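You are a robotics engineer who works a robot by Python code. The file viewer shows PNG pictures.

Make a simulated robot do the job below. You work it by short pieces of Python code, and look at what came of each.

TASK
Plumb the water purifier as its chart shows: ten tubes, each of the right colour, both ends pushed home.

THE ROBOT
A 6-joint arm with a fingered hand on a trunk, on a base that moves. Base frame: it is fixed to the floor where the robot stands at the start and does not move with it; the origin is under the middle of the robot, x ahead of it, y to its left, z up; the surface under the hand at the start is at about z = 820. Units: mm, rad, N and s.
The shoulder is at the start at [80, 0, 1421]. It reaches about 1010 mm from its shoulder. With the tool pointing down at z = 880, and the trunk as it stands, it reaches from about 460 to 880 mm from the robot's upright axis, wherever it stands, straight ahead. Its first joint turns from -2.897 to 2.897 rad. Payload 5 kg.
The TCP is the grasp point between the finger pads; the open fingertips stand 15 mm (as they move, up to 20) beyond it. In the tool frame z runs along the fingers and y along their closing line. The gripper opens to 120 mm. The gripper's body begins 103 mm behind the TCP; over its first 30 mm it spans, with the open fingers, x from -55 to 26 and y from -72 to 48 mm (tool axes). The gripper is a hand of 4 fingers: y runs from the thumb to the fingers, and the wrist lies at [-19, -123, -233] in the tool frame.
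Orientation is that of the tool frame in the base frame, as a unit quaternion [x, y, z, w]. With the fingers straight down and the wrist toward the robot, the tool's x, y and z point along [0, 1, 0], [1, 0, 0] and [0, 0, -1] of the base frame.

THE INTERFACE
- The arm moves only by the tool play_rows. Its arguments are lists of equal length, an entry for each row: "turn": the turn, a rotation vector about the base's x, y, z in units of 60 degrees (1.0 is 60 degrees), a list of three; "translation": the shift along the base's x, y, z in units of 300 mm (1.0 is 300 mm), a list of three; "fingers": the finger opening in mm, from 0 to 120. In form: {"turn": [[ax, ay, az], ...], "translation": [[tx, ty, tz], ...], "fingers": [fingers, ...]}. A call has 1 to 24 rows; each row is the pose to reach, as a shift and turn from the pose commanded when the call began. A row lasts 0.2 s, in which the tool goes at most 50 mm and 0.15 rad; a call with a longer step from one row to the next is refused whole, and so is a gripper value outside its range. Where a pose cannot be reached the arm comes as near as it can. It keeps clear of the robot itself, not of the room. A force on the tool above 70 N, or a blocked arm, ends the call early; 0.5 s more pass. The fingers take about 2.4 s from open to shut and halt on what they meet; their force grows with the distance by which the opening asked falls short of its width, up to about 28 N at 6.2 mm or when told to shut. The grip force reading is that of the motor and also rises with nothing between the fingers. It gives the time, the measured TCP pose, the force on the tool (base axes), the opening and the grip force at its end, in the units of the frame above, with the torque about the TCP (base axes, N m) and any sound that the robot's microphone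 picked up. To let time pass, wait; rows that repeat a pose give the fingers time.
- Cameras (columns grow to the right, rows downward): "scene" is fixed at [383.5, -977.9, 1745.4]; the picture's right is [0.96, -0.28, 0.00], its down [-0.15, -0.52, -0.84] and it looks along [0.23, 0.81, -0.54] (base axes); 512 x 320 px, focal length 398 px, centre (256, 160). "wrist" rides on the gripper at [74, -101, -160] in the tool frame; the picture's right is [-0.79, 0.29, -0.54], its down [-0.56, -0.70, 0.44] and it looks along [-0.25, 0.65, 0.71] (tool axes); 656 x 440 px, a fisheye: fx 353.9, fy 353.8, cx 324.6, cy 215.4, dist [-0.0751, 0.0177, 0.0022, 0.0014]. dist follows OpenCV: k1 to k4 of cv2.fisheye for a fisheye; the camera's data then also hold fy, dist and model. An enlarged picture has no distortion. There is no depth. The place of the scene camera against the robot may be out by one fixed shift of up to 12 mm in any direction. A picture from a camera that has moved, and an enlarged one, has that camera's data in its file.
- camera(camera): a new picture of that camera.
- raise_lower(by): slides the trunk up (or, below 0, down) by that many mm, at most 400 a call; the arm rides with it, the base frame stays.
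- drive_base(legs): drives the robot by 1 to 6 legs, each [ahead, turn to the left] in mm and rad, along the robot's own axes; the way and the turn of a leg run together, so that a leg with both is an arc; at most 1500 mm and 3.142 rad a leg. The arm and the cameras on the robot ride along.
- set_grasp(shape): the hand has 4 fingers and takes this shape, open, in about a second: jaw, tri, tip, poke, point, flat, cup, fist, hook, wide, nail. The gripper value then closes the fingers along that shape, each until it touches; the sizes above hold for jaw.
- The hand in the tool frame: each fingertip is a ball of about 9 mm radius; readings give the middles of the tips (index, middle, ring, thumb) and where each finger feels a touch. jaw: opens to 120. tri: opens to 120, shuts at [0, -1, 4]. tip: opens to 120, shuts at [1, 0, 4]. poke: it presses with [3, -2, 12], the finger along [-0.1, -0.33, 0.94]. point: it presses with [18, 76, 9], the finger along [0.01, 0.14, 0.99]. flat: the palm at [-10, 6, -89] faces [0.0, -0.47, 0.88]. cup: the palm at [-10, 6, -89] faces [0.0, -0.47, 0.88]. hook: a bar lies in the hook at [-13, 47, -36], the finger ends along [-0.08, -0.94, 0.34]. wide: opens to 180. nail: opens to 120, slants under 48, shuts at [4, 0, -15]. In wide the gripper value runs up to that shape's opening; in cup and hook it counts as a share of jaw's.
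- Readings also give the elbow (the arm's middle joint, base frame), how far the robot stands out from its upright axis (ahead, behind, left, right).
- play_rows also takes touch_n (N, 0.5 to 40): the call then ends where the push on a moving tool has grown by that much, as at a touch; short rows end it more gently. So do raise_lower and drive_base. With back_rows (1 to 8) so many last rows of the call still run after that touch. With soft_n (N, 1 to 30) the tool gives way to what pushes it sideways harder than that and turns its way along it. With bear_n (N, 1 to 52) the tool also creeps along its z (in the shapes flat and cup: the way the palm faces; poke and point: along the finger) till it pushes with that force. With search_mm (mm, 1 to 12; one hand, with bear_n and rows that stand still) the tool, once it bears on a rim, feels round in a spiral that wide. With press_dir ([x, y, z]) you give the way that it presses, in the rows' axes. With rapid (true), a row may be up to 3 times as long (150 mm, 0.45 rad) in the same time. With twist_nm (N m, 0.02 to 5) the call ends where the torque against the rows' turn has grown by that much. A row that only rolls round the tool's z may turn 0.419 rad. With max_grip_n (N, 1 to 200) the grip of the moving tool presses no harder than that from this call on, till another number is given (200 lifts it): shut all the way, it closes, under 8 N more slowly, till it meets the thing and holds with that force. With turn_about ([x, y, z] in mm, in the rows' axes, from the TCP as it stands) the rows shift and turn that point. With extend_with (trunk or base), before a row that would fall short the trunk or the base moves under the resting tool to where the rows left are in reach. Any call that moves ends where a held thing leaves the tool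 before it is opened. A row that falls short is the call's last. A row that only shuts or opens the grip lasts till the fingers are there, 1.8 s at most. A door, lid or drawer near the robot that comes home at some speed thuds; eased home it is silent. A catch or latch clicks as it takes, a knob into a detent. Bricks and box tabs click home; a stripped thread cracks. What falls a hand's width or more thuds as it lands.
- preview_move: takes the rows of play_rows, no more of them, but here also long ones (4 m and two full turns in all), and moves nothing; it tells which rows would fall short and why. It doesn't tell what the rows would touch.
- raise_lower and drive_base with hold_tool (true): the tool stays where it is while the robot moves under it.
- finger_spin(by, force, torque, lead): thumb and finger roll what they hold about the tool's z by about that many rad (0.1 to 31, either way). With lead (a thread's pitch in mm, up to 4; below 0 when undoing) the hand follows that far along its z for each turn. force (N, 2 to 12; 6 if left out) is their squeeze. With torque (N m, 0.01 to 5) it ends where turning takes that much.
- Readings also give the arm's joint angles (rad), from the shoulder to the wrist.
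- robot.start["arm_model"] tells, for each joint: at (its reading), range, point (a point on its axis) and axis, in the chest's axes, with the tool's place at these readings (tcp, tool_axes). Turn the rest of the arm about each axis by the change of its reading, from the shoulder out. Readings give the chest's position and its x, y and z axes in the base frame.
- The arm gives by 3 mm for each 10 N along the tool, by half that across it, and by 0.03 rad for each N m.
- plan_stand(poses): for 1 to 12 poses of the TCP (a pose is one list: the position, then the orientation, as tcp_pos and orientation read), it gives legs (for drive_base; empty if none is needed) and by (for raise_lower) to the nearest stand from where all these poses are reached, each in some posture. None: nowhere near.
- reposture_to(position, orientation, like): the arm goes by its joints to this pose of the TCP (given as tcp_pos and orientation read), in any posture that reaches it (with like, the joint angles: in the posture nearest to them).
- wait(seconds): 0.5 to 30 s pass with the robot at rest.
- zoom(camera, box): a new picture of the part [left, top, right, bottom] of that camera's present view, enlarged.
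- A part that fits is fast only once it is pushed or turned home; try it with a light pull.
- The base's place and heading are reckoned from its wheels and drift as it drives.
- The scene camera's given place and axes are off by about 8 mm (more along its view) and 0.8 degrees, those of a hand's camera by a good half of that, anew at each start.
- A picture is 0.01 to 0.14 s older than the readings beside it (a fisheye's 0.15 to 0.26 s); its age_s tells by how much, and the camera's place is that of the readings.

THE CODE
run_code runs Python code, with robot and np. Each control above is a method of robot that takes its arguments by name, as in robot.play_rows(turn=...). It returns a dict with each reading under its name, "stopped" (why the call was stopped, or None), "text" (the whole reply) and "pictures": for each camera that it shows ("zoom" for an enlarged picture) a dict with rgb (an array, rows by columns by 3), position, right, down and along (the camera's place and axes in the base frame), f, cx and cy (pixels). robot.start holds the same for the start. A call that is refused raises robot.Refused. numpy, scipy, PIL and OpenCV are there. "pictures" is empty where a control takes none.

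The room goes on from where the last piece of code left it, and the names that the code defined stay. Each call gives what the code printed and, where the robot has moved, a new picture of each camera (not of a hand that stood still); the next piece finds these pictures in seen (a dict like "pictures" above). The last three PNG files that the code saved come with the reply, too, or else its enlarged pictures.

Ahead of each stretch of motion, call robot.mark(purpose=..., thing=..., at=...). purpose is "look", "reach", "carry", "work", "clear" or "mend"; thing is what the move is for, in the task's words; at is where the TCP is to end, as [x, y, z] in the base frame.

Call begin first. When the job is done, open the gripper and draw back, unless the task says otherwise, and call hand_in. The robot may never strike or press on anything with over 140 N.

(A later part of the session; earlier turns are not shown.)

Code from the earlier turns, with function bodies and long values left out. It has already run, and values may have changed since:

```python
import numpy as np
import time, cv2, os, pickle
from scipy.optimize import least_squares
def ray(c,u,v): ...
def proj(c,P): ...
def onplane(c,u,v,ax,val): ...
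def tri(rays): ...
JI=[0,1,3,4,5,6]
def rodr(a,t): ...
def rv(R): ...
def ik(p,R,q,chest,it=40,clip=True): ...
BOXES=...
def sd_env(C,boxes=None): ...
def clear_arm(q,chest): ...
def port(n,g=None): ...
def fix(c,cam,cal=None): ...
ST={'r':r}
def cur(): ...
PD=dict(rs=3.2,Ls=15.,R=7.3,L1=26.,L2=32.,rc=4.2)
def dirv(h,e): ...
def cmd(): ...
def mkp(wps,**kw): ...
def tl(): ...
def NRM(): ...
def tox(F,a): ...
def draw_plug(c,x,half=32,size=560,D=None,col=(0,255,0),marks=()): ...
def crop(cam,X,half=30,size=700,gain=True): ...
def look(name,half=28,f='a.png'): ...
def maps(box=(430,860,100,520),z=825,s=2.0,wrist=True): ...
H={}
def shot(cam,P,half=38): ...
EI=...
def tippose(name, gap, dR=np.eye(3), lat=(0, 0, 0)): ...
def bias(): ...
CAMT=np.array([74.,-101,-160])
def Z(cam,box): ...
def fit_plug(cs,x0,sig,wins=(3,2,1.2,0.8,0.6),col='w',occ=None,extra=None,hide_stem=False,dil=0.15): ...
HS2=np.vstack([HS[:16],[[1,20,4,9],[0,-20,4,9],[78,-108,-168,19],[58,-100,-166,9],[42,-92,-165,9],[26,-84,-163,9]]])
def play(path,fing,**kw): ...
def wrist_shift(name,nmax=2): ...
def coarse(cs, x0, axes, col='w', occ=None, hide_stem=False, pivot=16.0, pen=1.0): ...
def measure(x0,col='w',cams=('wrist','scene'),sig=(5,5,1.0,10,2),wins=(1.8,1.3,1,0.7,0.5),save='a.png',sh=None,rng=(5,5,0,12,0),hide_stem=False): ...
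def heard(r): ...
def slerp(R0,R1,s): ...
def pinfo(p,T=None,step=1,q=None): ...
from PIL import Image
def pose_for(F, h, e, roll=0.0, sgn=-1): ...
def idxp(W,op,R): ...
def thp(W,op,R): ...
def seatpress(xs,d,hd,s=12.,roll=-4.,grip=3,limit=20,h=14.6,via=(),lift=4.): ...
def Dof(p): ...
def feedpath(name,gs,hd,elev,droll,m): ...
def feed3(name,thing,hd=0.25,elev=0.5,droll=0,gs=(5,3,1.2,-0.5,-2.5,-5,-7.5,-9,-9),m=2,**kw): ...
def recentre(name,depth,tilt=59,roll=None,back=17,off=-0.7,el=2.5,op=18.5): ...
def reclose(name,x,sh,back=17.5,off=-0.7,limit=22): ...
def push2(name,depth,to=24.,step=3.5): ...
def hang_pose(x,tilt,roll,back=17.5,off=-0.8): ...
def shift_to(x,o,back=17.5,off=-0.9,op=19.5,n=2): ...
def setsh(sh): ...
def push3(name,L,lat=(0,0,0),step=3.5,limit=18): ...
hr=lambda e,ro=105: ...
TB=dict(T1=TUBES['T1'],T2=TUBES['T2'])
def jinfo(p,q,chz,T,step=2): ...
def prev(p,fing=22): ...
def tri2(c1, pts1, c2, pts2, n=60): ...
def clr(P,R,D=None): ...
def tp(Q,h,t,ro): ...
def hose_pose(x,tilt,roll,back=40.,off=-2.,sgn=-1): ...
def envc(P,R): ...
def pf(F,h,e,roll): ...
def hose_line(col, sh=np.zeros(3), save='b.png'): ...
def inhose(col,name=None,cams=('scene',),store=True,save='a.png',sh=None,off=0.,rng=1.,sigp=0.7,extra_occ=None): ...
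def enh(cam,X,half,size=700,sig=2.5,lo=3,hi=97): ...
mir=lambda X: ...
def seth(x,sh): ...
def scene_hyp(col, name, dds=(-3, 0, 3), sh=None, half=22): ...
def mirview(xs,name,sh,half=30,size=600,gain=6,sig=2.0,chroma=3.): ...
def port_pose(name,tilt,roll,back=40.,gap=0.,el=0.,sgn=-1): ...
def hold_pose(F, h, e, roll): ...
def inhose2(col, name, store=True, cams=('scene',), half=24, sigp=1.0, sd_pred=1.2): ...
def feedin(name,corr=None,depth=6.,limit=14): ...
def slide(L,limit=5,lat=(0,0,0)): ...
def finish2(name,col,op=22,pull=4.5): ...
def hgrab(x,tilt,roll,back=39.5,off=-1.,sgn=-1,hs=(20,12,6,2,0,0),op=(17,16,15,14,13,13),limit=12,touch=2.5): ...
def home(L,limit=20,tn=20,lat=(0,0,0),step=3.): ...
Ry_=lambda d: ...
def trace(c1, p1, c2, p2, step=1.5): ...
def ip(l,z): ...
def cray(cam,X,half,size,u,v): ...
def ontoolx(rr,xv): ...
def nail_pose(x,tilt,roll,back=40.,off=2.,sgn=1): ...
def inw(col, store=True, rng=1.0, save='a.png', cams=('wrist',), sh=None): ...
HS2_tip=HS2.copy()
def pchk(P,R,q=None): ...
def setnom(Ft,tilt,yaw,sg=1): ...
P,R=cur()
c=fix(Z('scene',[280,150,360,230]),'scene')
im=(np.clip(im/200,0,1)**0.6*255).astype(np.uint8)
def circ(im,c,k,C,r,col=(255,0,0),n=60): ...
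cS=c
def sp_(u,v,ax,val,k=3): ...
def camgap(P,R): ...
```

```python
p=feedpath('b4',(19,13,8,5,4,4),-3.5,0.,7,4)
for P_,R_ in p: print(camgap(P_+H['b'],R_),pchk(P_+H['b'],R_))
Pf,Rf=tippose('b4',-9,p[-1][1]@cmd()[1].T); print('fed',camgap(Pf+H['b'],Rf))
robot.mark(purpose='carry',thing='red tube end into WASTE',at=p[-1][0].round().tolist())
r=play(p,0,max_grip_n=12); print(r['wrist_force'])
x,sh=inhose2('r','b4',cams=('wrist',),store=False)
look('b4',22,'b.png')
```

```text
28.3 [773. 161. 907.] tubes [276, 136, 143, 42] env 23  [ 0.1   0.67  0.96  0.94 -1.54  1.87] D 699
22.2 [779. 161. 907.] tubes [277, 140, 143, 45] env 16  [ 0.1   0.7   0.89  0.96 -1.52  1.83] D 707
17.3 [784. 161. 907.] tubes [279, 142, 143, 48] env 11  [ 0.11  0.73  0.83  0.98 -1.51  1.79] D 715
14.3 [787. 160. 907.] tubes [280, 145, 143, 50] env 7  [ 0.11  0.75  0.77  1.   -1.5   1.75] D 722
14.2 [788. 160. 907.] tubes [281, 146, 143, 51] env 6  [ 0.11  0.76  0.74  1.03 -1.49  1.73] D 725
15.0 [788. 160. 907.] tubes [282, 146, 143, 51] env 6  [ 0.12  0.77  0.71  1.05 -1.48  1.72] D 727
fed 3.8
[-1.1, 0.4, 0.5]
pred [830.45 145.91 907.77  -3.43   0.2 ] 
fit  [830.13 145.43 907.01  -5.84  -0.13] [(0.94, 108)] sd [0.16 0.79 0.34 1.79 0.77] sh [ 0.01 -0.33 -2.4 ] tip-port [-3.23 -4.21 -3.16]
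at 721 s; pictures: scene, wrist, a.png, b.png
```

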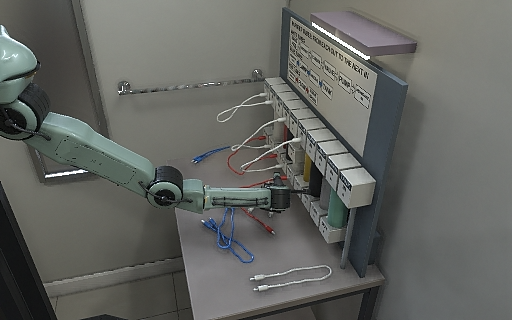

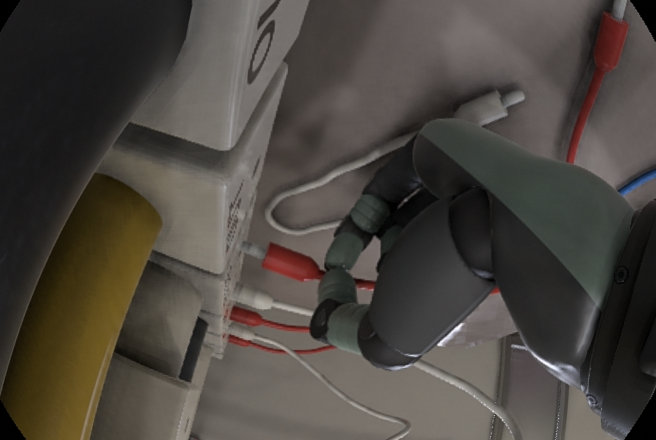

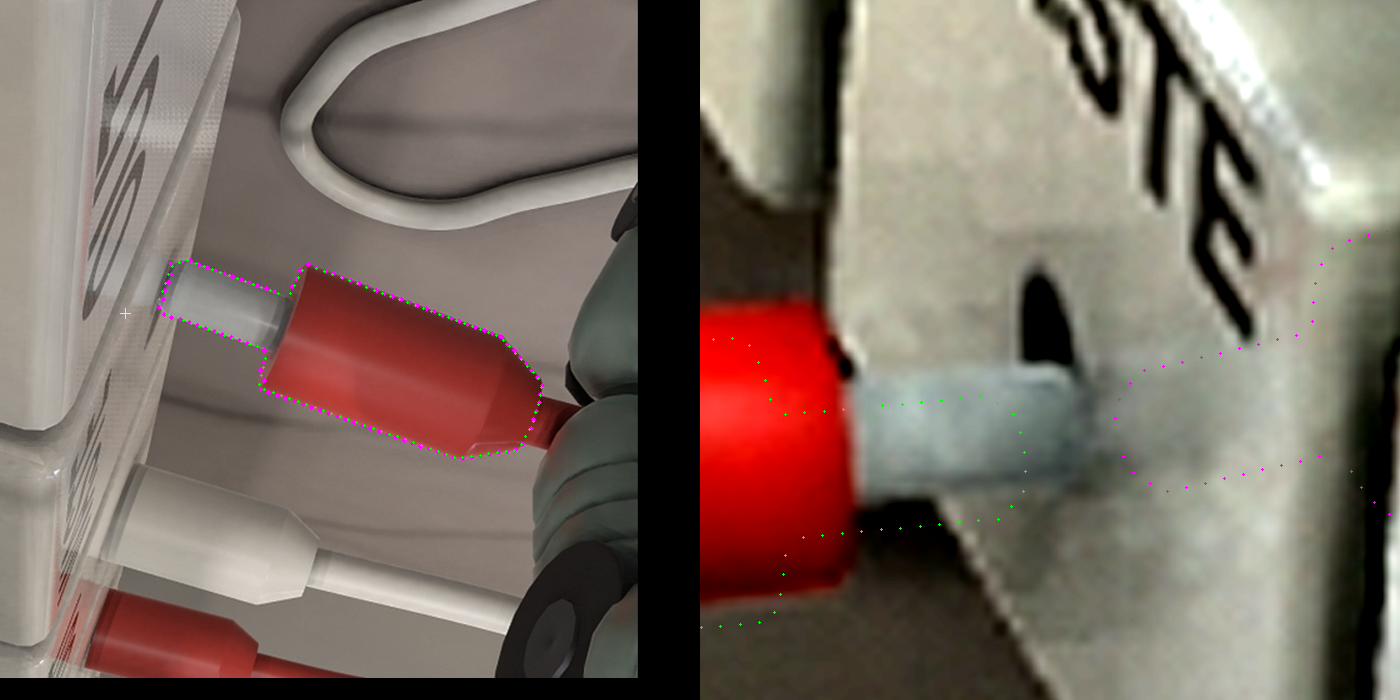

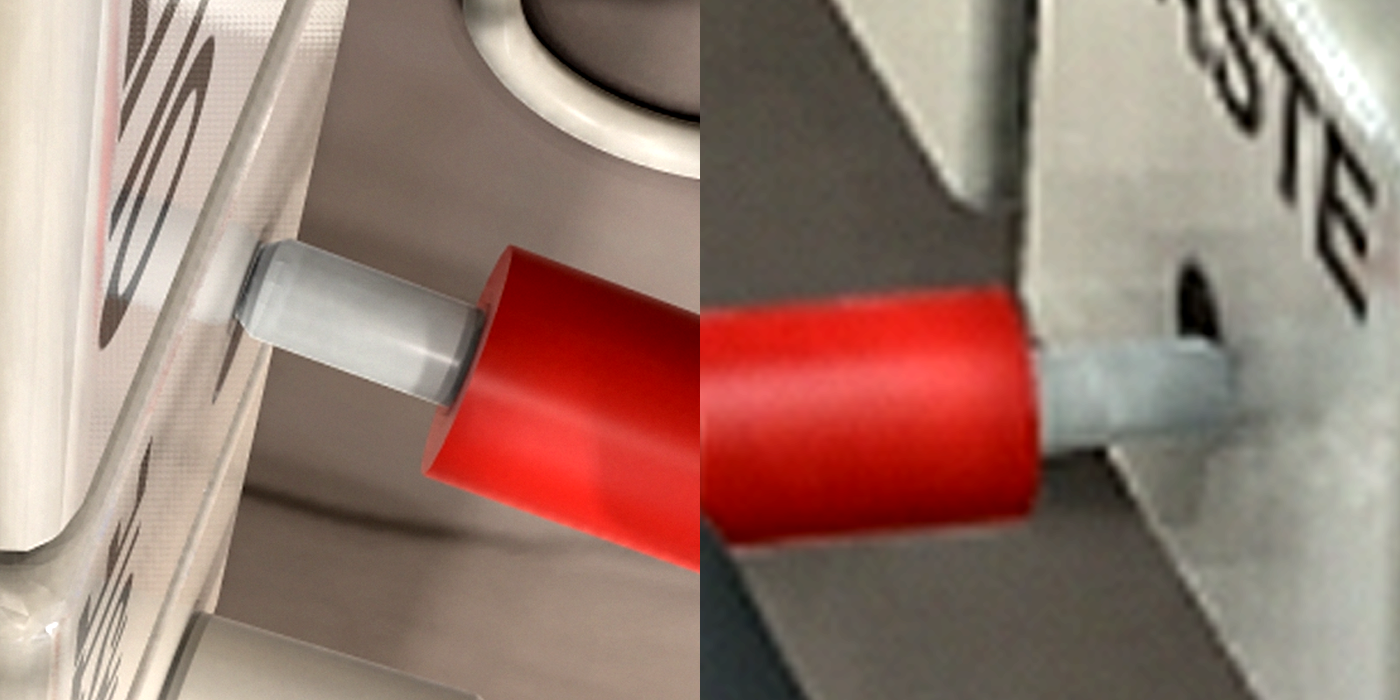

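```python
Image.fromarray(np.hstack([crop(k,port('b4')+[0,-3,-1],10,800) for k in ('wrist','scene')])).save('a.png')
```

```text
at 721 s; pictures: a.png
```

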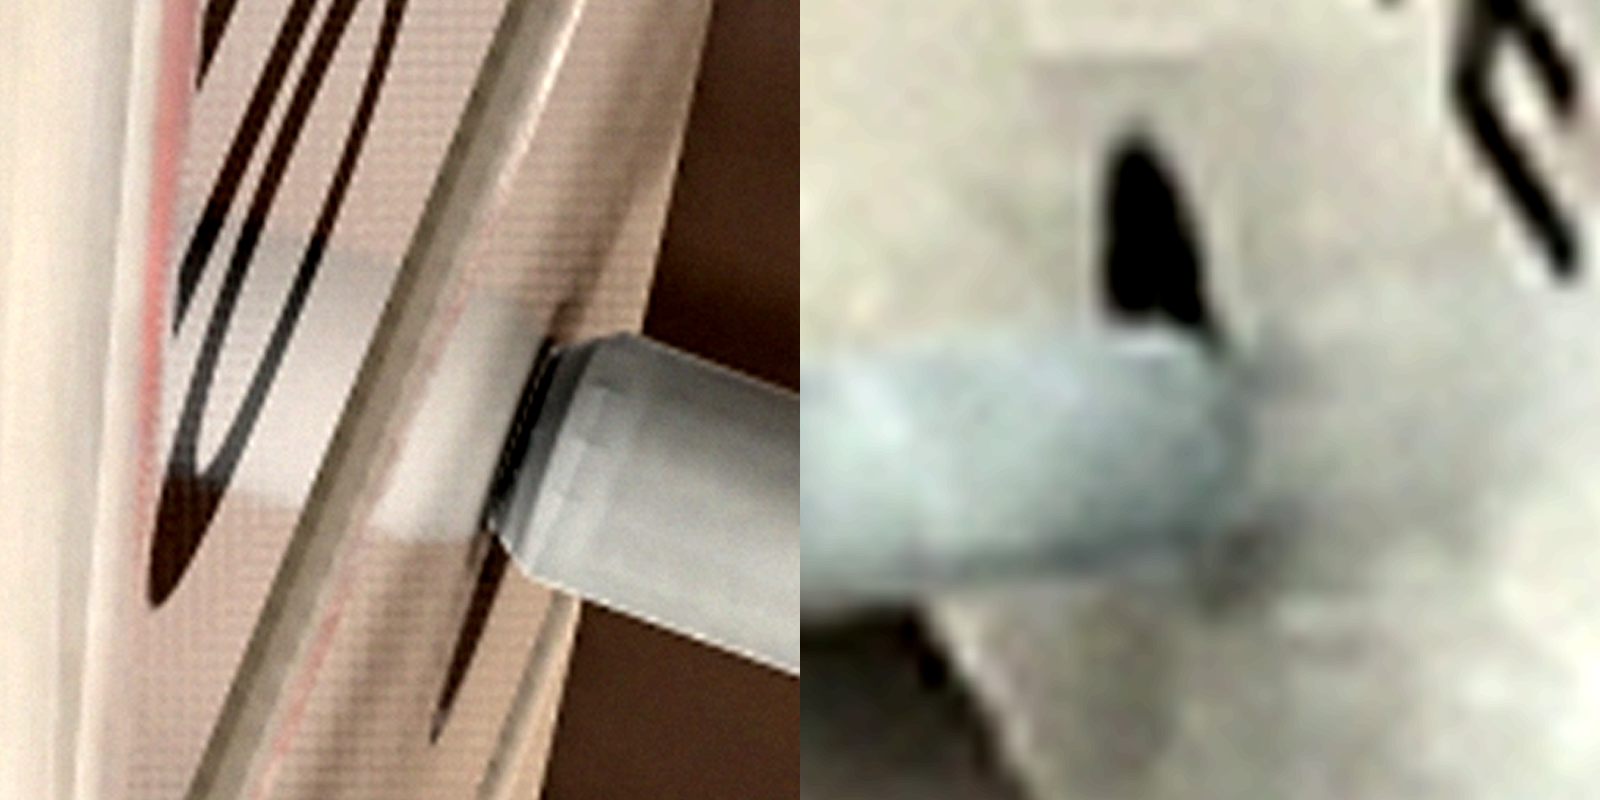

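```python
X=port('b4')+[0,-3,-1]
def facept(cam,X,half,size,u,v,name):
    o,d=cray(cam,X,half,size,u,v); return o+d*((port(name)-o)@NRM())/(d@NRM())-port(name)
for uv in ((437,460),(428,460),(355,300)): print(uv,facept('scene',X,10,800,*uv,'b4'))
print(cur()[0]-cmd()[0],H['b'],bias(),np.degrees(rv(cur()[1]@cmd()[1].T)),np.degrees(rv(H['dR'])))
P,R=cur(); print('kin tip',P+R@(H['Ft']+PD['Ls']*H['at'])-port('b4'))
rd=port('b4')-(P+R@CAMT); rd/=np.linalg.norm(rd); print(rd)
```

```text
(437, 460) [ 0.02 -5.65 -1.02]
(428, 460) [ 0.02 -5.07 -1.42]
(355, 300) [-0.    0.43 -0.28]
[-0.39 -1.71 -0.3 ] [-1.51  1.17 -0.2 ] [-0.9  -0.69 -0.4 ] [-0.01 -0.17 -0.14] [ 0.09 -0.01 -0.21]
kin tip [-2.87 -2.82  0.08]
[ 0.1   0.93 -0.35]
at 721 s; pictures: 1927_zoom.png, 1928_zoom.png, 1929_zoom.png
```

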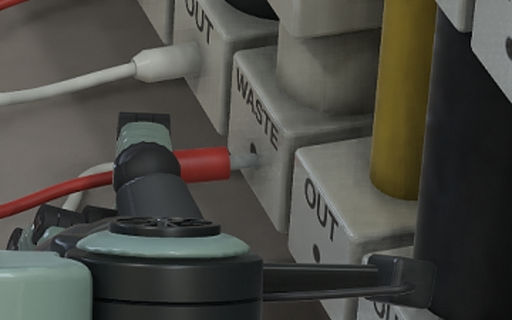

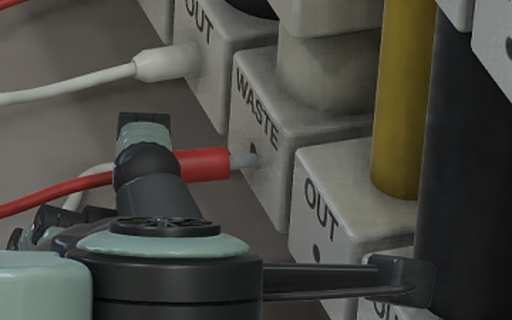

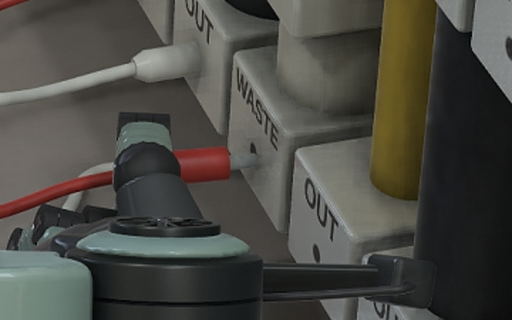

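```python
P0,R0=cmd(); d=np.array([0,4.6,1.8])
r=play([(P0+[-2.2,0,0]+d*0.2,R0),(P0+[-2.2,0,0]+d*0.8,R0),(P0+[-1.6,0,0]+d,R0),(P0+[-1.4,0,0]+d,R0)],0,max_grip_n=12); print(r['wrist_force'],cur()[0]-cmd()[0])
Image.fromarray(np.hstack([crop(k,port('b4'),10,800) for k in ('wrist','scene')])).save('a.png')
```

```text
[-0.4, -0.2, -0.2] [-0.69 -1.01 -1.1 ]
at 723 s; pictures: scene, wrist, a.png
```

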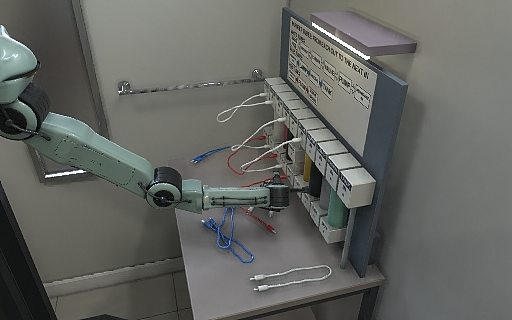

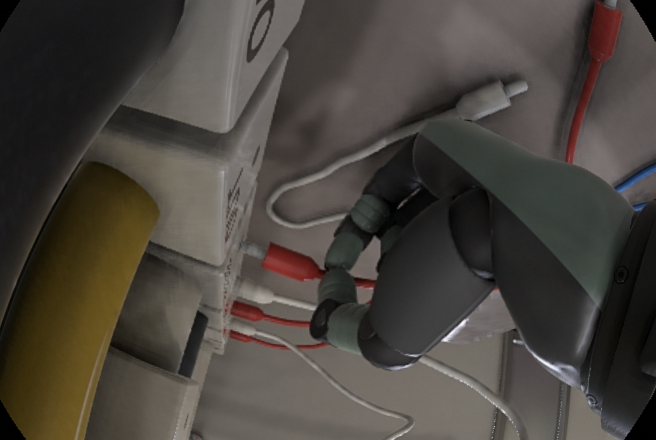

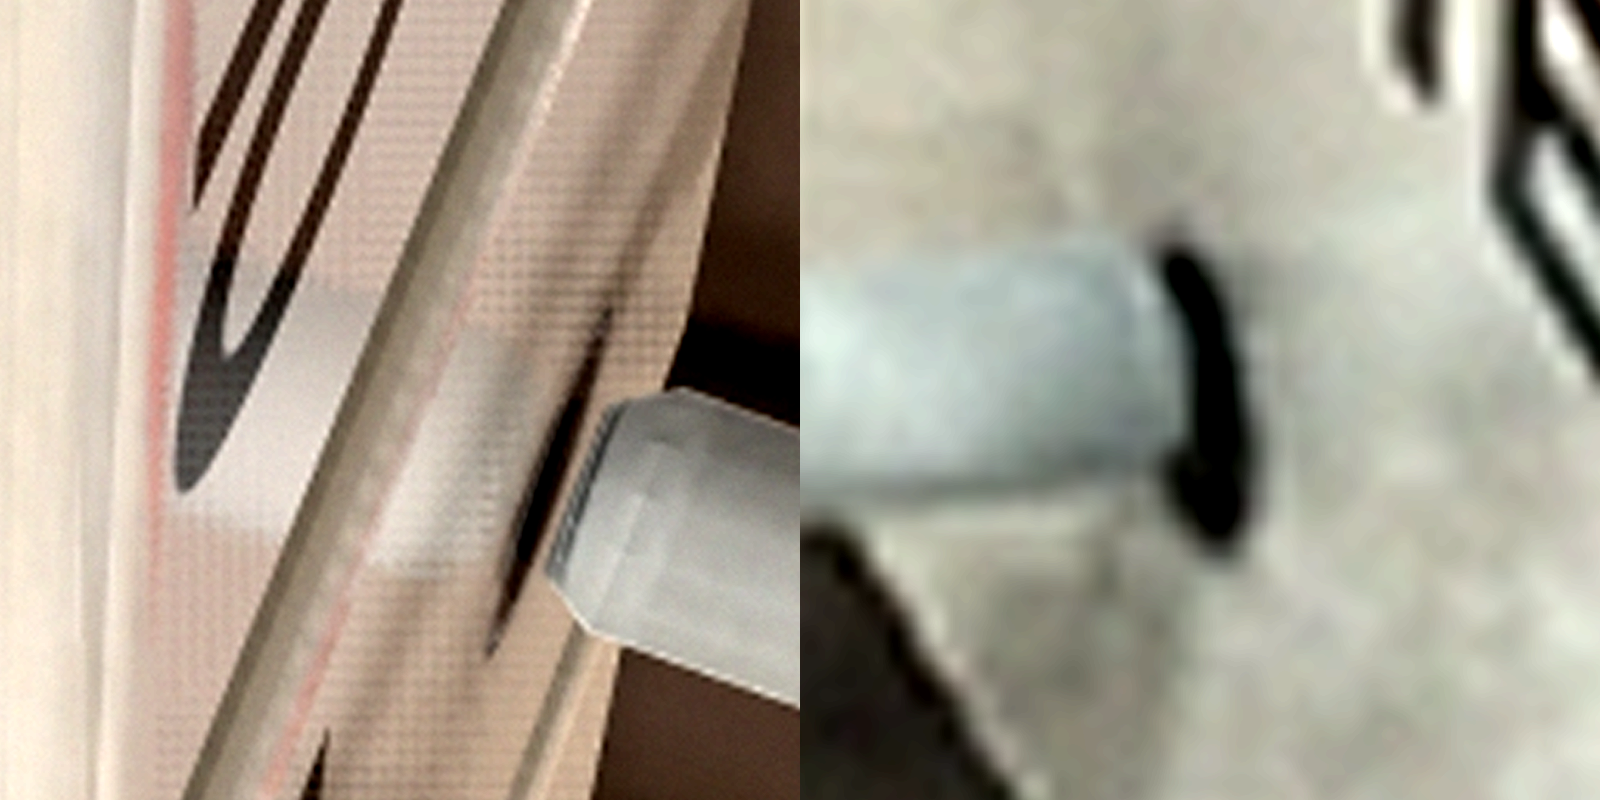

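```python
P0,R0=cmd(); d=np.array([0,-0.6,0.3]); robot.mark(purpose='work',thing='red tube end into WASTE',at=(P0+[20,0,0]).round().tolist())
r=play([(P0+d+[s,0,0],R0) for s in (0.3,1.8,3.6,5.5,7,7)],0,max_grip_n=14); tl(); print(r['wrist_force'],cur()[0]-cmd()[0],heard(r),camgap(cur()[0]+[2.9,-2,-1],cur()[1]))
look('b4',30,'a.png')
```

```text
idx [6.2, 6.9, -13.2] thb [2.2, -11.4, -15.2] touch None None gap 0.1 grip 13.9
[-3.3, 0.4, -0.9] [-0.19 -1.11 -1.2 ] [] 7.1
at 724 s; pictures: scene, wrist, a.png
```

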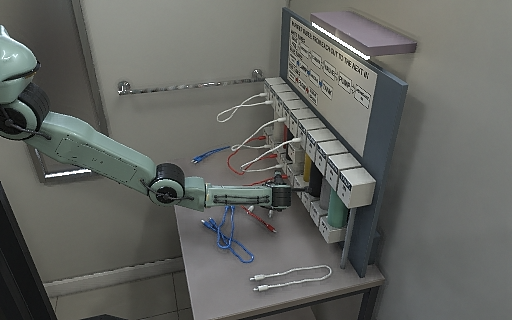

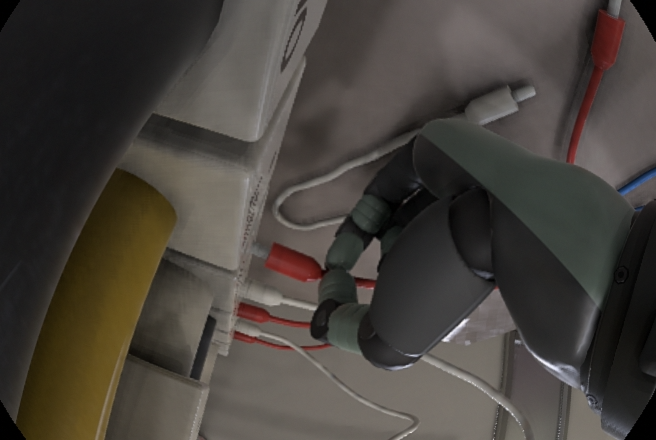

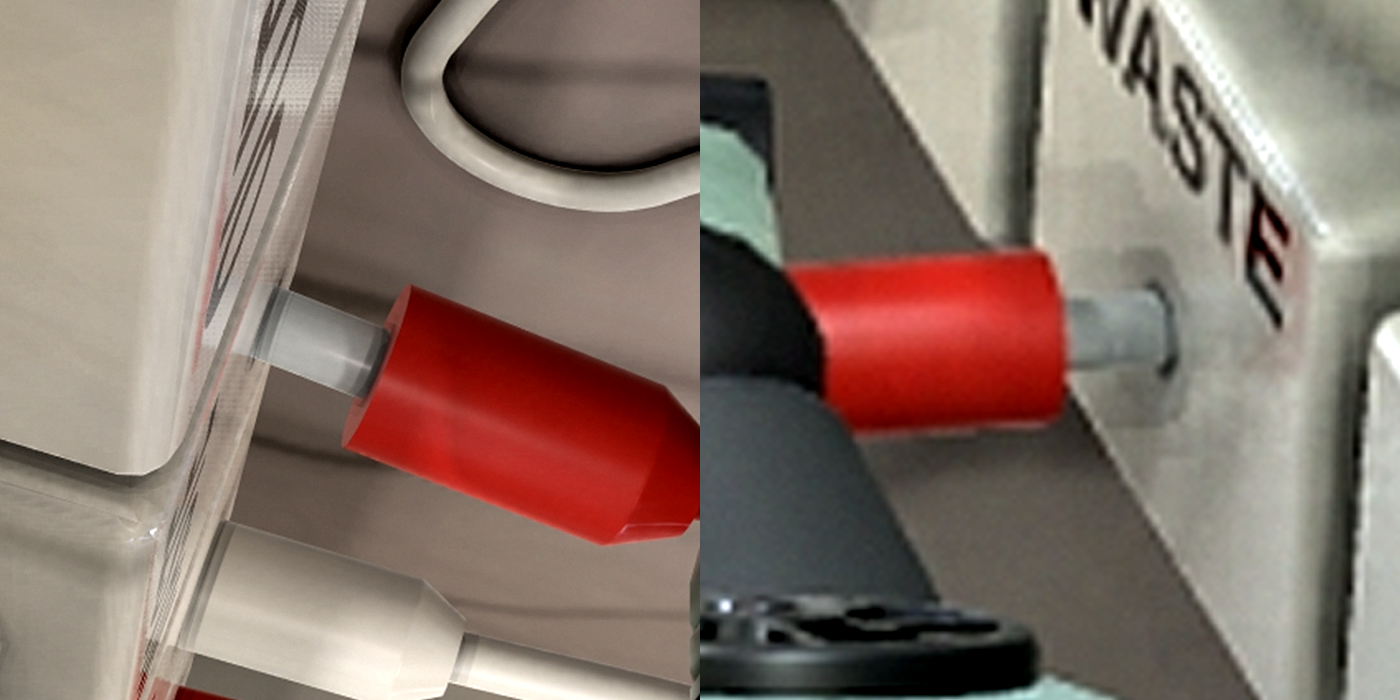

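```python
def inhole(name,col,gap=10,cams=('scene',),save='a.png',hd=0,el=0,sh=None):
    # a plug whose stem is in the hole: gap and direction
    P,R=cur(); pt=port(name); m=P+R@np.array(ST['r']['fingertips'])[[0,3]].mean(0); x0=np.r_[pt-gap*dirv(hd,el),hd,el]; cs=[shot(k,x0[:3]-8*dirv(hd,el),36) for k in cams]
    for k,c in zip(cams,cs):
        if k=='wrist' and sh is not None: c['position']=c['position']+sh
    a=dirv(hd,el); x1=coarse(cs,x0,[('t',a,np.arange(-4,4.1,1)),('r',np.array([0,0,1.]),np.arange(-8,8.1,4)),('r',np.array([0,1.,0]),np.arange(-8,8.1,2))],col,None,True,pivot=-gap,pen=2.)
    def ex(F,a_): v=pt-F; v=v-(v@a_)*a_; return list(v/0.4)
    x,q,sd=fit_plug(cs,x1,(5,5,5,8,8),wins=(1.5,1.2,0.8,0.6,0.5),col=col,extra=ex,hide_stem=True); print('in hole',x,[t[:2] for t in q],'sd',sd,'gap %.1f'%((pt-x[:3])@NRM()))
    if save: Image.fromarray(np.hstack([draw_plug(c,x,half=30,size=700,marks=[pt]) for c in cs])).save(save)
    return x
x=inw('r',store=False,save='b.png'); x=inhole('b4','r',10,hd=-5,el=-2)
```

```text
held [834.76 148.56 910.55  -5.77  -1.7 ] [(0.94, 108)] sd [0.13 0.9  0.39 1.85 0.81] Ft [40.89 -9.42 -1.68] tilt 10.4 yaw -6.9 back 38.9 off [-1.3 -2.5  5.5]
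in hole [837.33 149.71 910.52  -7.67  -1.01] [(0.63, 78)] sd [0.52 0.56 0.45 3.04 2.17] gap 9.8
at 724 s; pictures: b.png, a.png
```

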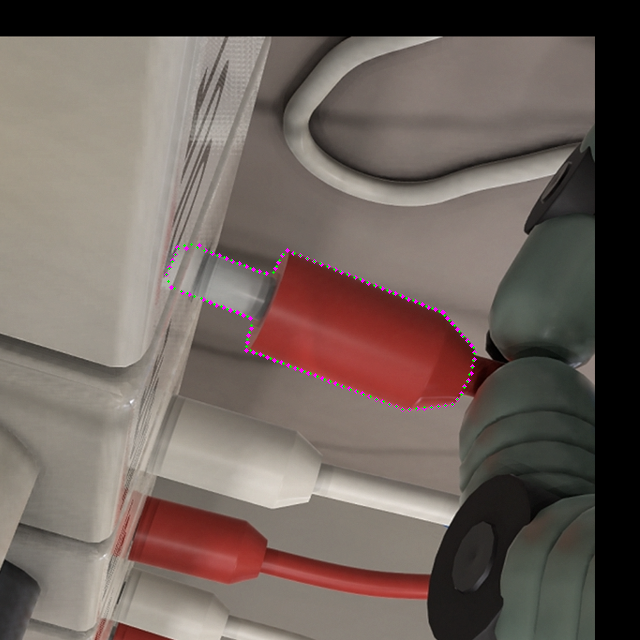

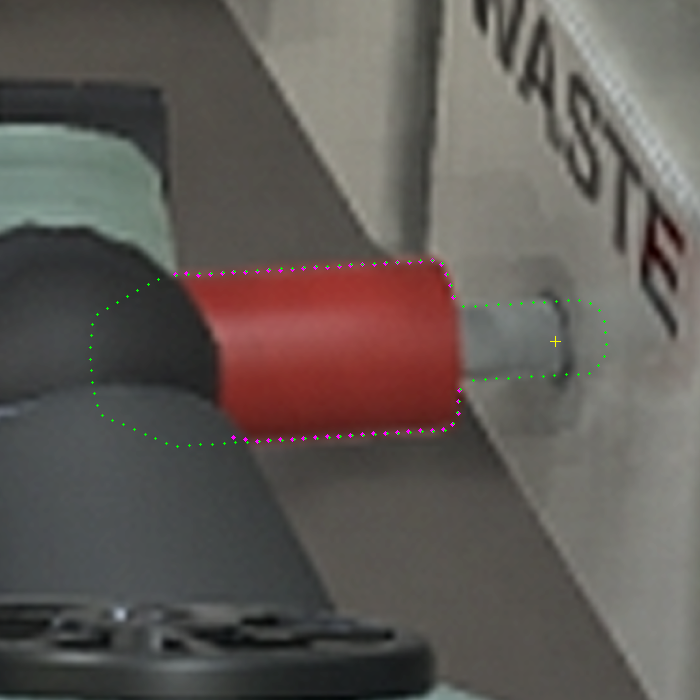

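```python
def about(P,R,pt,dR): 
    X=P+R@pt; R2=dR@R; return X-R2@pt,R2
P0,R0=cmd(); m=np.array([4,-2,-10.]); p=[]
for s,l,an in ((1,0.4,1.5),(2.5,0.8,3.),(5,1,4.2),(8,1,5),(11,1,5),(14,1,5),(17,1,5),(20,1,5),(21,1,5),(21,1,5)):
    P_,R_=about(P0+[s,0,0]+l*np.array([0,-5,-1.2]),R0,m,rodr(np.array([0,0.25,0.97]),-np.radians(an))); p.append((P_,R_))
print([camgap(P_+[2.5,-3,-2],R_) for P_,R_ in p],pchk(*p[-1]))
Pa=cur()[0]; r=play(p,0,max_grip_n=18,touch_n=21); tl(); print(cur()[0]-Pa,r['wrist_force'],r['ft_torque'],r['stopped'],heard(r))
look('b4',34,'a.png')
```

```text
[np.float64(11.9), np.float64(16.6), np.float64(18.9), np.float64(18.9), np.float64(16.5), np.float64(14.1), np.float64(11.7), np.float64(9.4), np.float64(8.7), np.float64(8.7)] [817. 158. 908.] tubes [283, 158, 144, 56] env -5  [ 0.11  0.81  0.62  1.06 -1.37  1.7 ] D 735
   idx [5.6, 7.2, -13.5] thb [0.0, -10.4, -16.1] touch [10.1, 1.5, -5.2] [6.5, -5.4, -4.8] gap 0.1 grip 18.6
[14.6 -2.8 -0.4] [-20.1, -0.3, 1.5] [-0.06, -0.04, -0.15] None ['heard: snap']
at 726 s; pictures: scene, wrist, a.png
```

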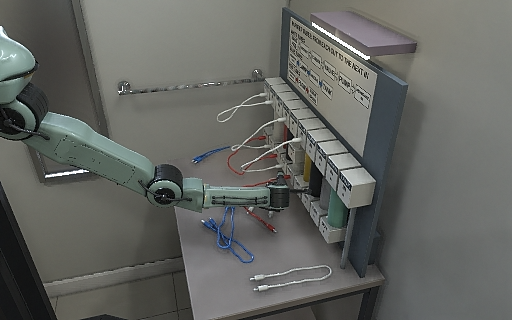

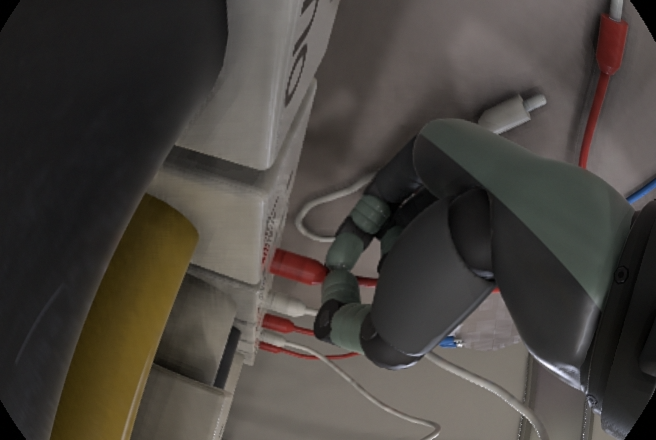

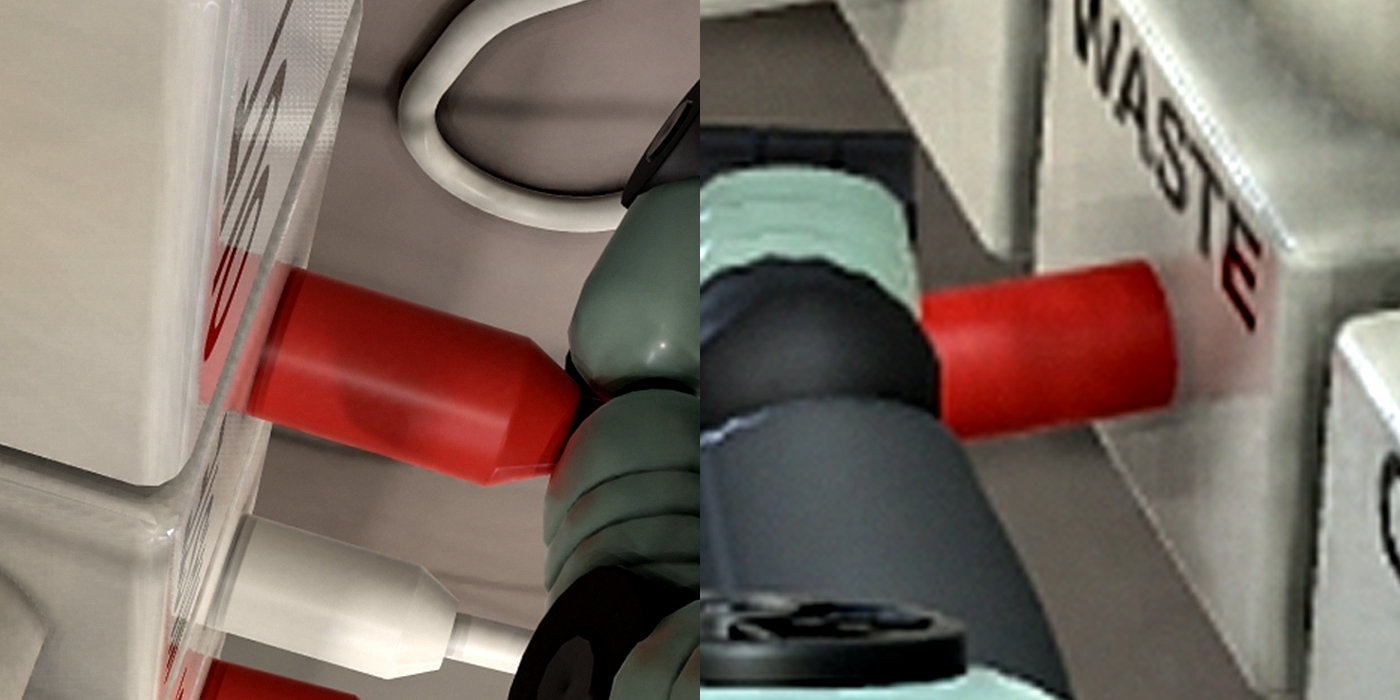

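```python
r=finish2('b4','r',op=20,pull=7)
maps(box=(430,860,-310,300),z=825,s=1.6,wrist=False)
```

```text
pull [5.89, -0.06, 0.02] [-6.6 -1.3 -0.7]
   idx [4.2, 20.2, -14.5] thb [3.0, -19.1, -16.5] touch None None gap 21.0 grip 0.1
 F [0.1, 0.9, -0.3]
at 729 s; pictures: scene, wrist, map.png
```

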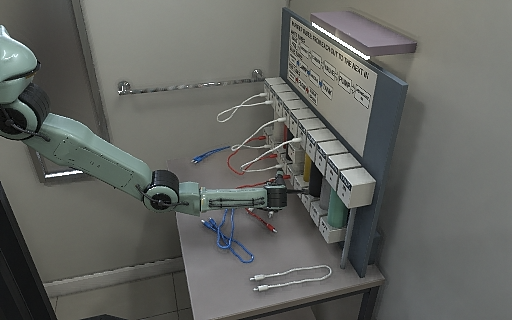

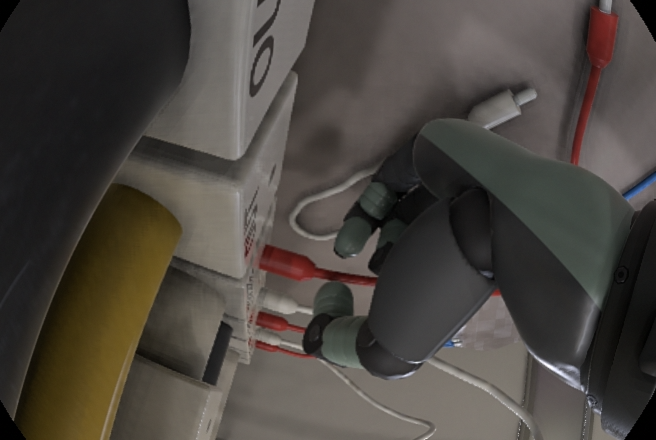

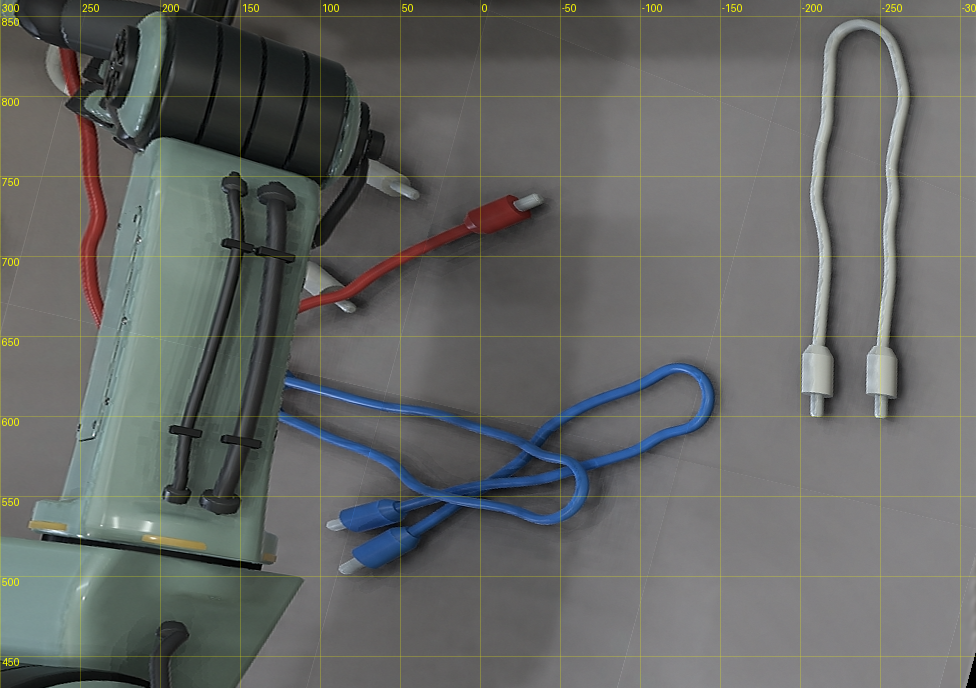

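```python
cw=fix(robot.camera(camera='wrist')['pictures']['wrist'],'wrist'); cs_=fix(robot.start['pictures']['scene'],'scene')
u=proj(cs_,np.array([731,-20,825.]))[0]; X,e=tri([ray(cw,604,12),ray(cs_,*u)]); print(X,e)
u=proj(cs_,np.array([718,7,825.]))[0]; X2,e=tri([ray(cw,599,68),ray(cs_,*u)]); print(X2,e)
x0=tox(X,(X-X2)/np.linalg.norm(X-X2)); print(x0)
x2=measure(x0,'r',sig=(5,5,6,10,15),rng=(6,6,6,12,12),sh=np.array([2.5,-1,-1.]))
```

```text
[729.57 -24.97 829.41] [np.float64(0.37300012733554017), np.float64(0.3730001273356103)]
[715.4    1.35 831.49] [np.float64(1.0115795681595605), np.float64(1.0115795681596842)]
[729.57 -24.97 829.41 -61.69  -3.98]
plug [730.38 -26.62 827.45 -64.16  -4.35] [(0.96, 156), (0.94, 99)] sd [0.03 0.03 0.04 0.1  0.16]
at 729 s; pictures: a.png
```

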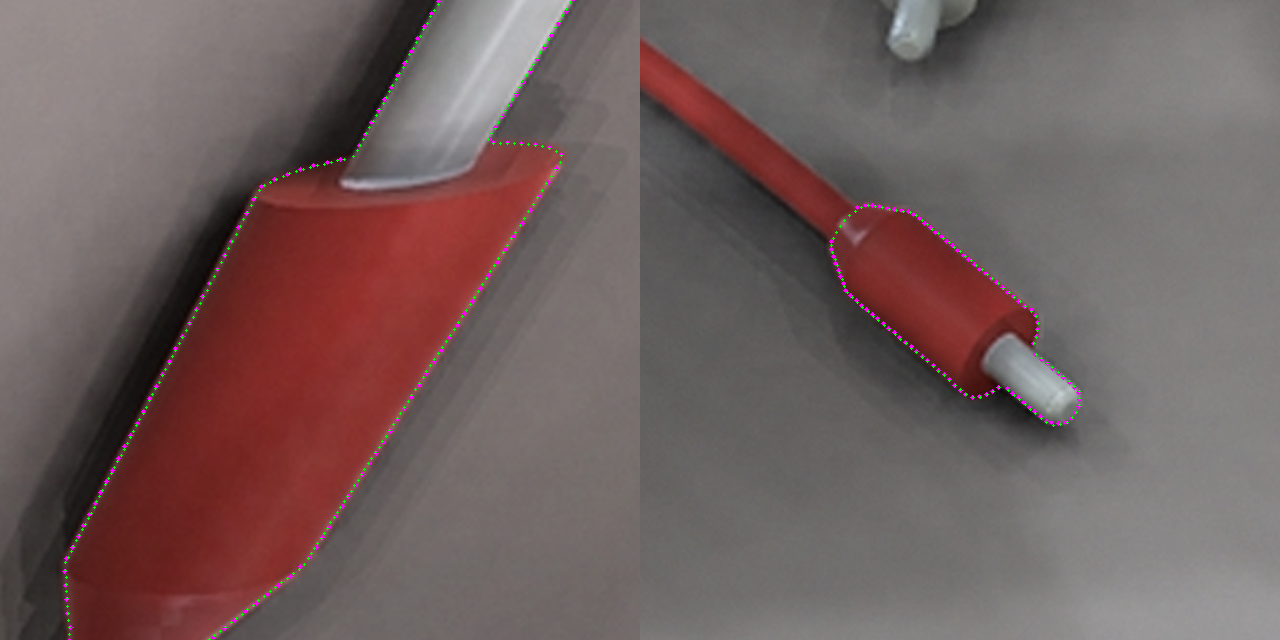

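```python
HS2[:]=HS2_tip; print(EI)
q0=np.array(ST['r']['joint angles'])
def sols(P,R,chz=None):
    c=np.array(ST['r']['chest position']); 
    if chz: c[2]=chz
    out=[]
    for s in ([0,0.5,0,1.8,0.5,-1.6,1.5],[0,0.5,0,1.8,-0.5,-1.6,-1.5],[0,0.5,0,1.5,0,-1.2,0],[0,0.6,0,1.5,1.2,-1.6,2.6],[0,0.6,0,1.5,-1.2,-1.6,-2.6],[0,0.6,0,1.5,-1.2,-1.6,2.6]):
        q,ok=ik(P,R,np.array(s,float),c,it=200)
        if ok and not any(np.abs(q-o).max()<0.05 for o in out): out.append(q)
    return [o[JI].round(2).tolist()+[round(clear_arm(o,c))] for o in out]
for sg,ti in ((1,25),(-1,35),(-1,55)):
    P,R,_=hose_pose(x2,ti,0,40,0,sg); print('pick',sg,ti,P.round(),clr(P,R),envc(P,R),sols(P,R))
    for ro in (-60,-45,-30,-15,0,15,30,45,60):
        P,R=port_pose('t2',ti,ro,37,0,0,sg); print('   ',ro,clr(P,R),envc(P,R),round(Dof([(P,R)])),sols(P,R),sols(P,R,1540))
```

```text
2000
pick 1 25 [712.  11. 834.] [169, 24, 138, 16] 1 []
    -60 [-14, 57, 169, 191] 1 849 [] []
    -45 [-3, 52, 174, 195] 14 829 [] []
    -30 [17, 48, 179, 195] 29 804 [] []
    -15 [23, 41, 184, 183] 29 775 [] []
    0 [32, 32, 189, 173] 29 744 [[-0.61, 1.31, 0.5, -0.78, -1.8, 2.13, 161]] []
    15 [43, 21, 184, 162] 29 712 [[-0.54, 1.18, 0.86, -0.57, -1.88, 2.08, 167]] [[-0.54, 1.04, 0.57, -0.54, -1.51, 2.31, 167]]
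    30 [48, 12, 179, 149] 29 682 [[-0.46, 1.1, 1.07, -0.31, -1.91, 2.13, 166]] [[-0.46, 0.9, 0.89, -0.3, -1.54, 2.25, 166]]
    45 [52, -2, 175, 126] 29 657 [[-0.38, 1.02, 1.22, -0.04, -1.89, 2.21, 166]] [[-0.38, 0.8, 1.05, -0.04, -1.5, 2.23, 166]]
    60 [57, -4, 168, 104] 29 639 [[-0.29, 0.94, 1.32, 0.23, -1.81, 2.3, 162]] [[-0.29, 0.73, 1.12, 0.22, -1.41, 2.21, 162]]
pick -1 35 [712.  10. 834.] [294, 170, 214, 46] 1 [[-0.1, 0.28, 1.66, -0.19, -1.14, -0.53, 129]]
    -60 [-3, 57, 167, 191] 14 739 [[-0.6, 1.28, 0.56, -0.5, -1.58, -1.52, 163]] []
    -45 [6, 52, 175, 196] 14 707 [[-0.53, 1.17, 0.89, -0.27, -1.65, -1.53, 167]] [[-0.53, 1.01, 0.63, -0.28, -1.25, -1.41, 167]]
    -30 [10, 48, 179, 196] 14 678 [[-0.45, 1.09, 1.1, -0.02, -1.66, -1.48, 167]] [[-0.45, 0.88, 0.92, -0.03, -1.28, -1.47, 167]]
    -15 [23, 42, 184, 185] 14 654 [[-0.37, 1.01, 1.24, 0.22, -1.62, -1.4, 167]] [[-0.37, 0.79, 1.06, 0.24, -1.24, -1.49, 167]]
    0 [32, 31, 189, 174] 13 636 [[-0.28, 0.93, 1.33, 0.47, -1.52, -1.34, 160]] [[-0.28, 0.72, 1.12, 0.52, -1.15, -1.54, 160]]
    15 [40, 22, 184, 140] 14 627 [[-0.21, 0.85, 1.38, 0.71, -1.38, -1.31, 135]] [[-0.21, 0.67, 1.11, 0.83, -1.06, -1.64, 135]]
    30 [49, 16, 179, 90] 14 628 [[-0.15, 0.77, 1.37, 0.97, -1.22, -1.34, 112]] [[-0.15, 0.65, 1.01, 1.19, -0.99, -1.83, 112]]
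    45 [53, 7, 175, 44] 14 638 [[-0.11, 0.7, 1.32, 1.25, -1.07, -1.45, 101], [-0.11, 0.7, 1.32, -1.89, 1.07, 1.7, 101]] [[-0.11, 0.66, 0.8, 1.6, -0.99, -2.09, 101], [-0.11, 0.66, 0.8, -1.55, 0.99, 1.05, 101]]
    60 [57, -9, 168, 1] 13 657 [[-0.1, 0.65, 1.22, 1.6, -0.96, -1.63, 101], [-0.1, 0.65, 1.22, -1.54, 0.96, 1.51, 101]] []
pick -1 55 [712.  11. 834.] [248, 137, 190, 39] 1 [[-0.24, 0.21, 1.61, -0.62, -0.96, -0.4, 106], [-0.24, 0.21, 1.61, 2.52, 0.96, 2.74, 106]]
    -60 [-2, 58, 164, 189] 28 662 [[-0.6, 0.96, 1.19, -0.46, -1.57, -1.88, 198]] [[-0.6, 0.8, 0.91, -0.5, -1.18, -1.67, 198]]
    -45 [11, 53, 172, 196] 28 635 [[-0.53, 0.91, 1.34, -0.24, -1.56, -1.79, 204]] [[-0.53, 0.71, 1.11, -0.27, -1.15, -1.68, 204]]
    -30 [13, 48, 179, 191] 28 611 [[-0.46, 0.85, 1.45, -0.03, -1.51, -1.69, 203]] [[-0.46, 0.64, 1.24, -0.03, -1.08, -1.67, 203]]
    -15 [19, 38, 184, 165] 28 592 [[-0.38, 0.79, 1.54, 0.19, -1.42, -1.58, 196]] [[-0.38, 0.58, 1.31, 0.23, -0.98, -1.68, 196]]
    0 [30, 28, 189, 138] 28 581 [[-0.31, 0.72, 1.59, 0.4, -1.28, -1.5, 184]] [[-0.31, 0.53, 1.32, 0.51, -0.86, -1.73, 184]]
    15 [37, 20, 185, 113] 28 577 [[-0.25, 0.65, 1.6, 0.61, -1.11, -1.46, 172]] [[-0.25, 0.49, 1.28, 0.87, -0.74, -1.87, 172]]
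    30 [45, 17, 180, 93] 28 583 [[-0.21, 0.58, 1.58, 0.85, -0.92, -1.47, 165]] [[-0.21, 0.47, 1.18, 1.32, -0.67, -2.12, 165]]
    45 [53, 8, 175, 54] 28 596 [[-0.19, 0.53, 1.52, 1.16, -0.74, -1.58, 161], [-0.19, 0.53, 1.52, -1.98, 0.74, 1.56, 161]] [[-0.19, 0.48, 1.01, 1.83, -0.69, -2.44, 164]]
    60 [57, -3, 165, 16] 28 616 [[-0.19, 0.49, 1.43, 1.59, -0.6, -1.83, 150], [-0.19, 0.49, 1.43, -1.55, 0.6, 1.31, 150]] [[-0.19, 0.54, 0.76, 2.29, -0.84, -2.73, 165]]
at 729 s; pictures: none, as the robot has not moved
```

```python
T9=np.array([[847,148,910],[817,148,910],[760,148,908],[700,150,900],[650,152,890],[615,150,868],[620,125,848],[660,90,838],[712,10,830],[730,-27,827.]])
TT=dict(TB,T9=T9)
P0,R0=cmd(); Pk,Rk,upk=hose_pose(x2,55,0,40,-1,-1)
e1=(P0+[-12,-45,0],R0); e2=(np.array([750,40,935.]),slerp(R0,Rk,0.12)); 
print(np.degrees(np.linalg.norm(rv(Rk@R0.T))))
e3=(np.array([725,-20,940.]),slerp(R0,Rk,0.45)); e4=(np.array([715,-25,905.]),slerp(R0,Rk,0.8)); e5=(Pk+upk*28,Rk)
p=mkp([e1,e2,e3,e4,e5],v=40); print(len(p)); pinfo(p,TT,1)
```

```text
167.83072384696305
25
0  [800. 146. 908.] [ 0.13  0.73  0.79  1.05 -1.43  1.76] arm 89 env 13 T9 6
1  [791. 118. 910.] [ 0.18  0.69  0.85  1.06 -1.47  1.78] arm 102 env 25 T9 17
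2  [777.  88. 917.] [ 0.23  0.62  0.97  1.1  -1.51  1.86] arm 127 env 31 T9 20
3  [762.  60. 927.] [ 0.28  0.53  1.12  1.16 -1.51  1.99] arm 123 env 36 T9 25
4  [751.  40. 934.] [ 0.32  0.46  1.22  1.21 -1.49  2.1 ] arm 117 env 40 
5  [746.  30. 936.] [ 0.34  0.4   1.29  1.25 -1.43  2.21] arm 108 env 40 
6  [742.  21. 937.] [ 0.34  0.34  1.35  1.29 -1.36  2.31] arm 99 env 40 
7  [739.  13. 937.] [ 0.34  0.29  1.41  1.31 -1.28  2.41] arm 91 env 41 
8  [735.   5. 938.] [ 0.34  0.23  1.47  1.33 -1.2   2.52] arm 86 env 43 
9  [732.  -4. 939.] [ 0.33  0.19  1.53  1.33 -1.11  2.63] arm 83 env 46 
10  [728. -12. 939.] [ 0.31  0.14  1.59  1.32 -1.01  2.75] arm 82 env 51 
11  [726. -18. 939.] [ 0.29  0.1   1.64  1.29 -0.91  2.88] arm 83 env 49 
12 NO [724. -21. 935.] [ 0.25  0.06  1.69  1.23 -0.79  3.  ] arm 83 env 42 
13 NO [722. -21. 931.] [ 0.2   0.03  1.72  1.14 -0.67  3.  ] arm 83 env 36 
14 NO [721. -22. 926.] [ 0.14  0.01  1.75  0.99 -0.56  3.  ] arm 85 env 33 
15 NO [720. -23. 922.] [ 0.07 -0.01  1.78  0.73 -0.45  3.  ] arm 86 env 32 
16 NO [718. -23. 917.] [-0.03 -0.02  1.77  0.34 -0.37  3.  ] arm 80 env 33 
17 NO [717. -24. 913.] [-0.13 -0.02  1.69 -0.18 -0.3   3.  ] arm 53 env 37 
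18 NO [716. -24. 908.] [-0.17 -0.02  1.56 -0.69 -0.27  3.  ] arm 8 env 42 
19  [715. -21. 901.] [-0.09  0.06  1.81 -0.29 -0.6  -1.14] arm 111 env 47 
20  [714. -15. 892.] [-0.14  0.09  1.79 -0.43 -0.7  -0.92] arm 114 env 51 
21  [714.  -7. 882.] [-0.18  0.13  1.76 -0.51 -0.81 -0.74] arm 117 env 50 
22  [713.   1. 872.] [-0.21  0.17  1.72 -0.56 -0.91 -0.59] arm 119 env 40 
23  [713.   7. 864.] [-0.23  0.21  1.69 -0.58 -0.99 -0.49] arm 120 env 32 T3 27 T9 24
24  [713.  10. 861.] [-0.23  0.22  1.67 -0.59 -1.02 -0.45] arm 121 env 28 T3 24 T9 22
at 729 s; pictures: none, as the robot has not moved
```

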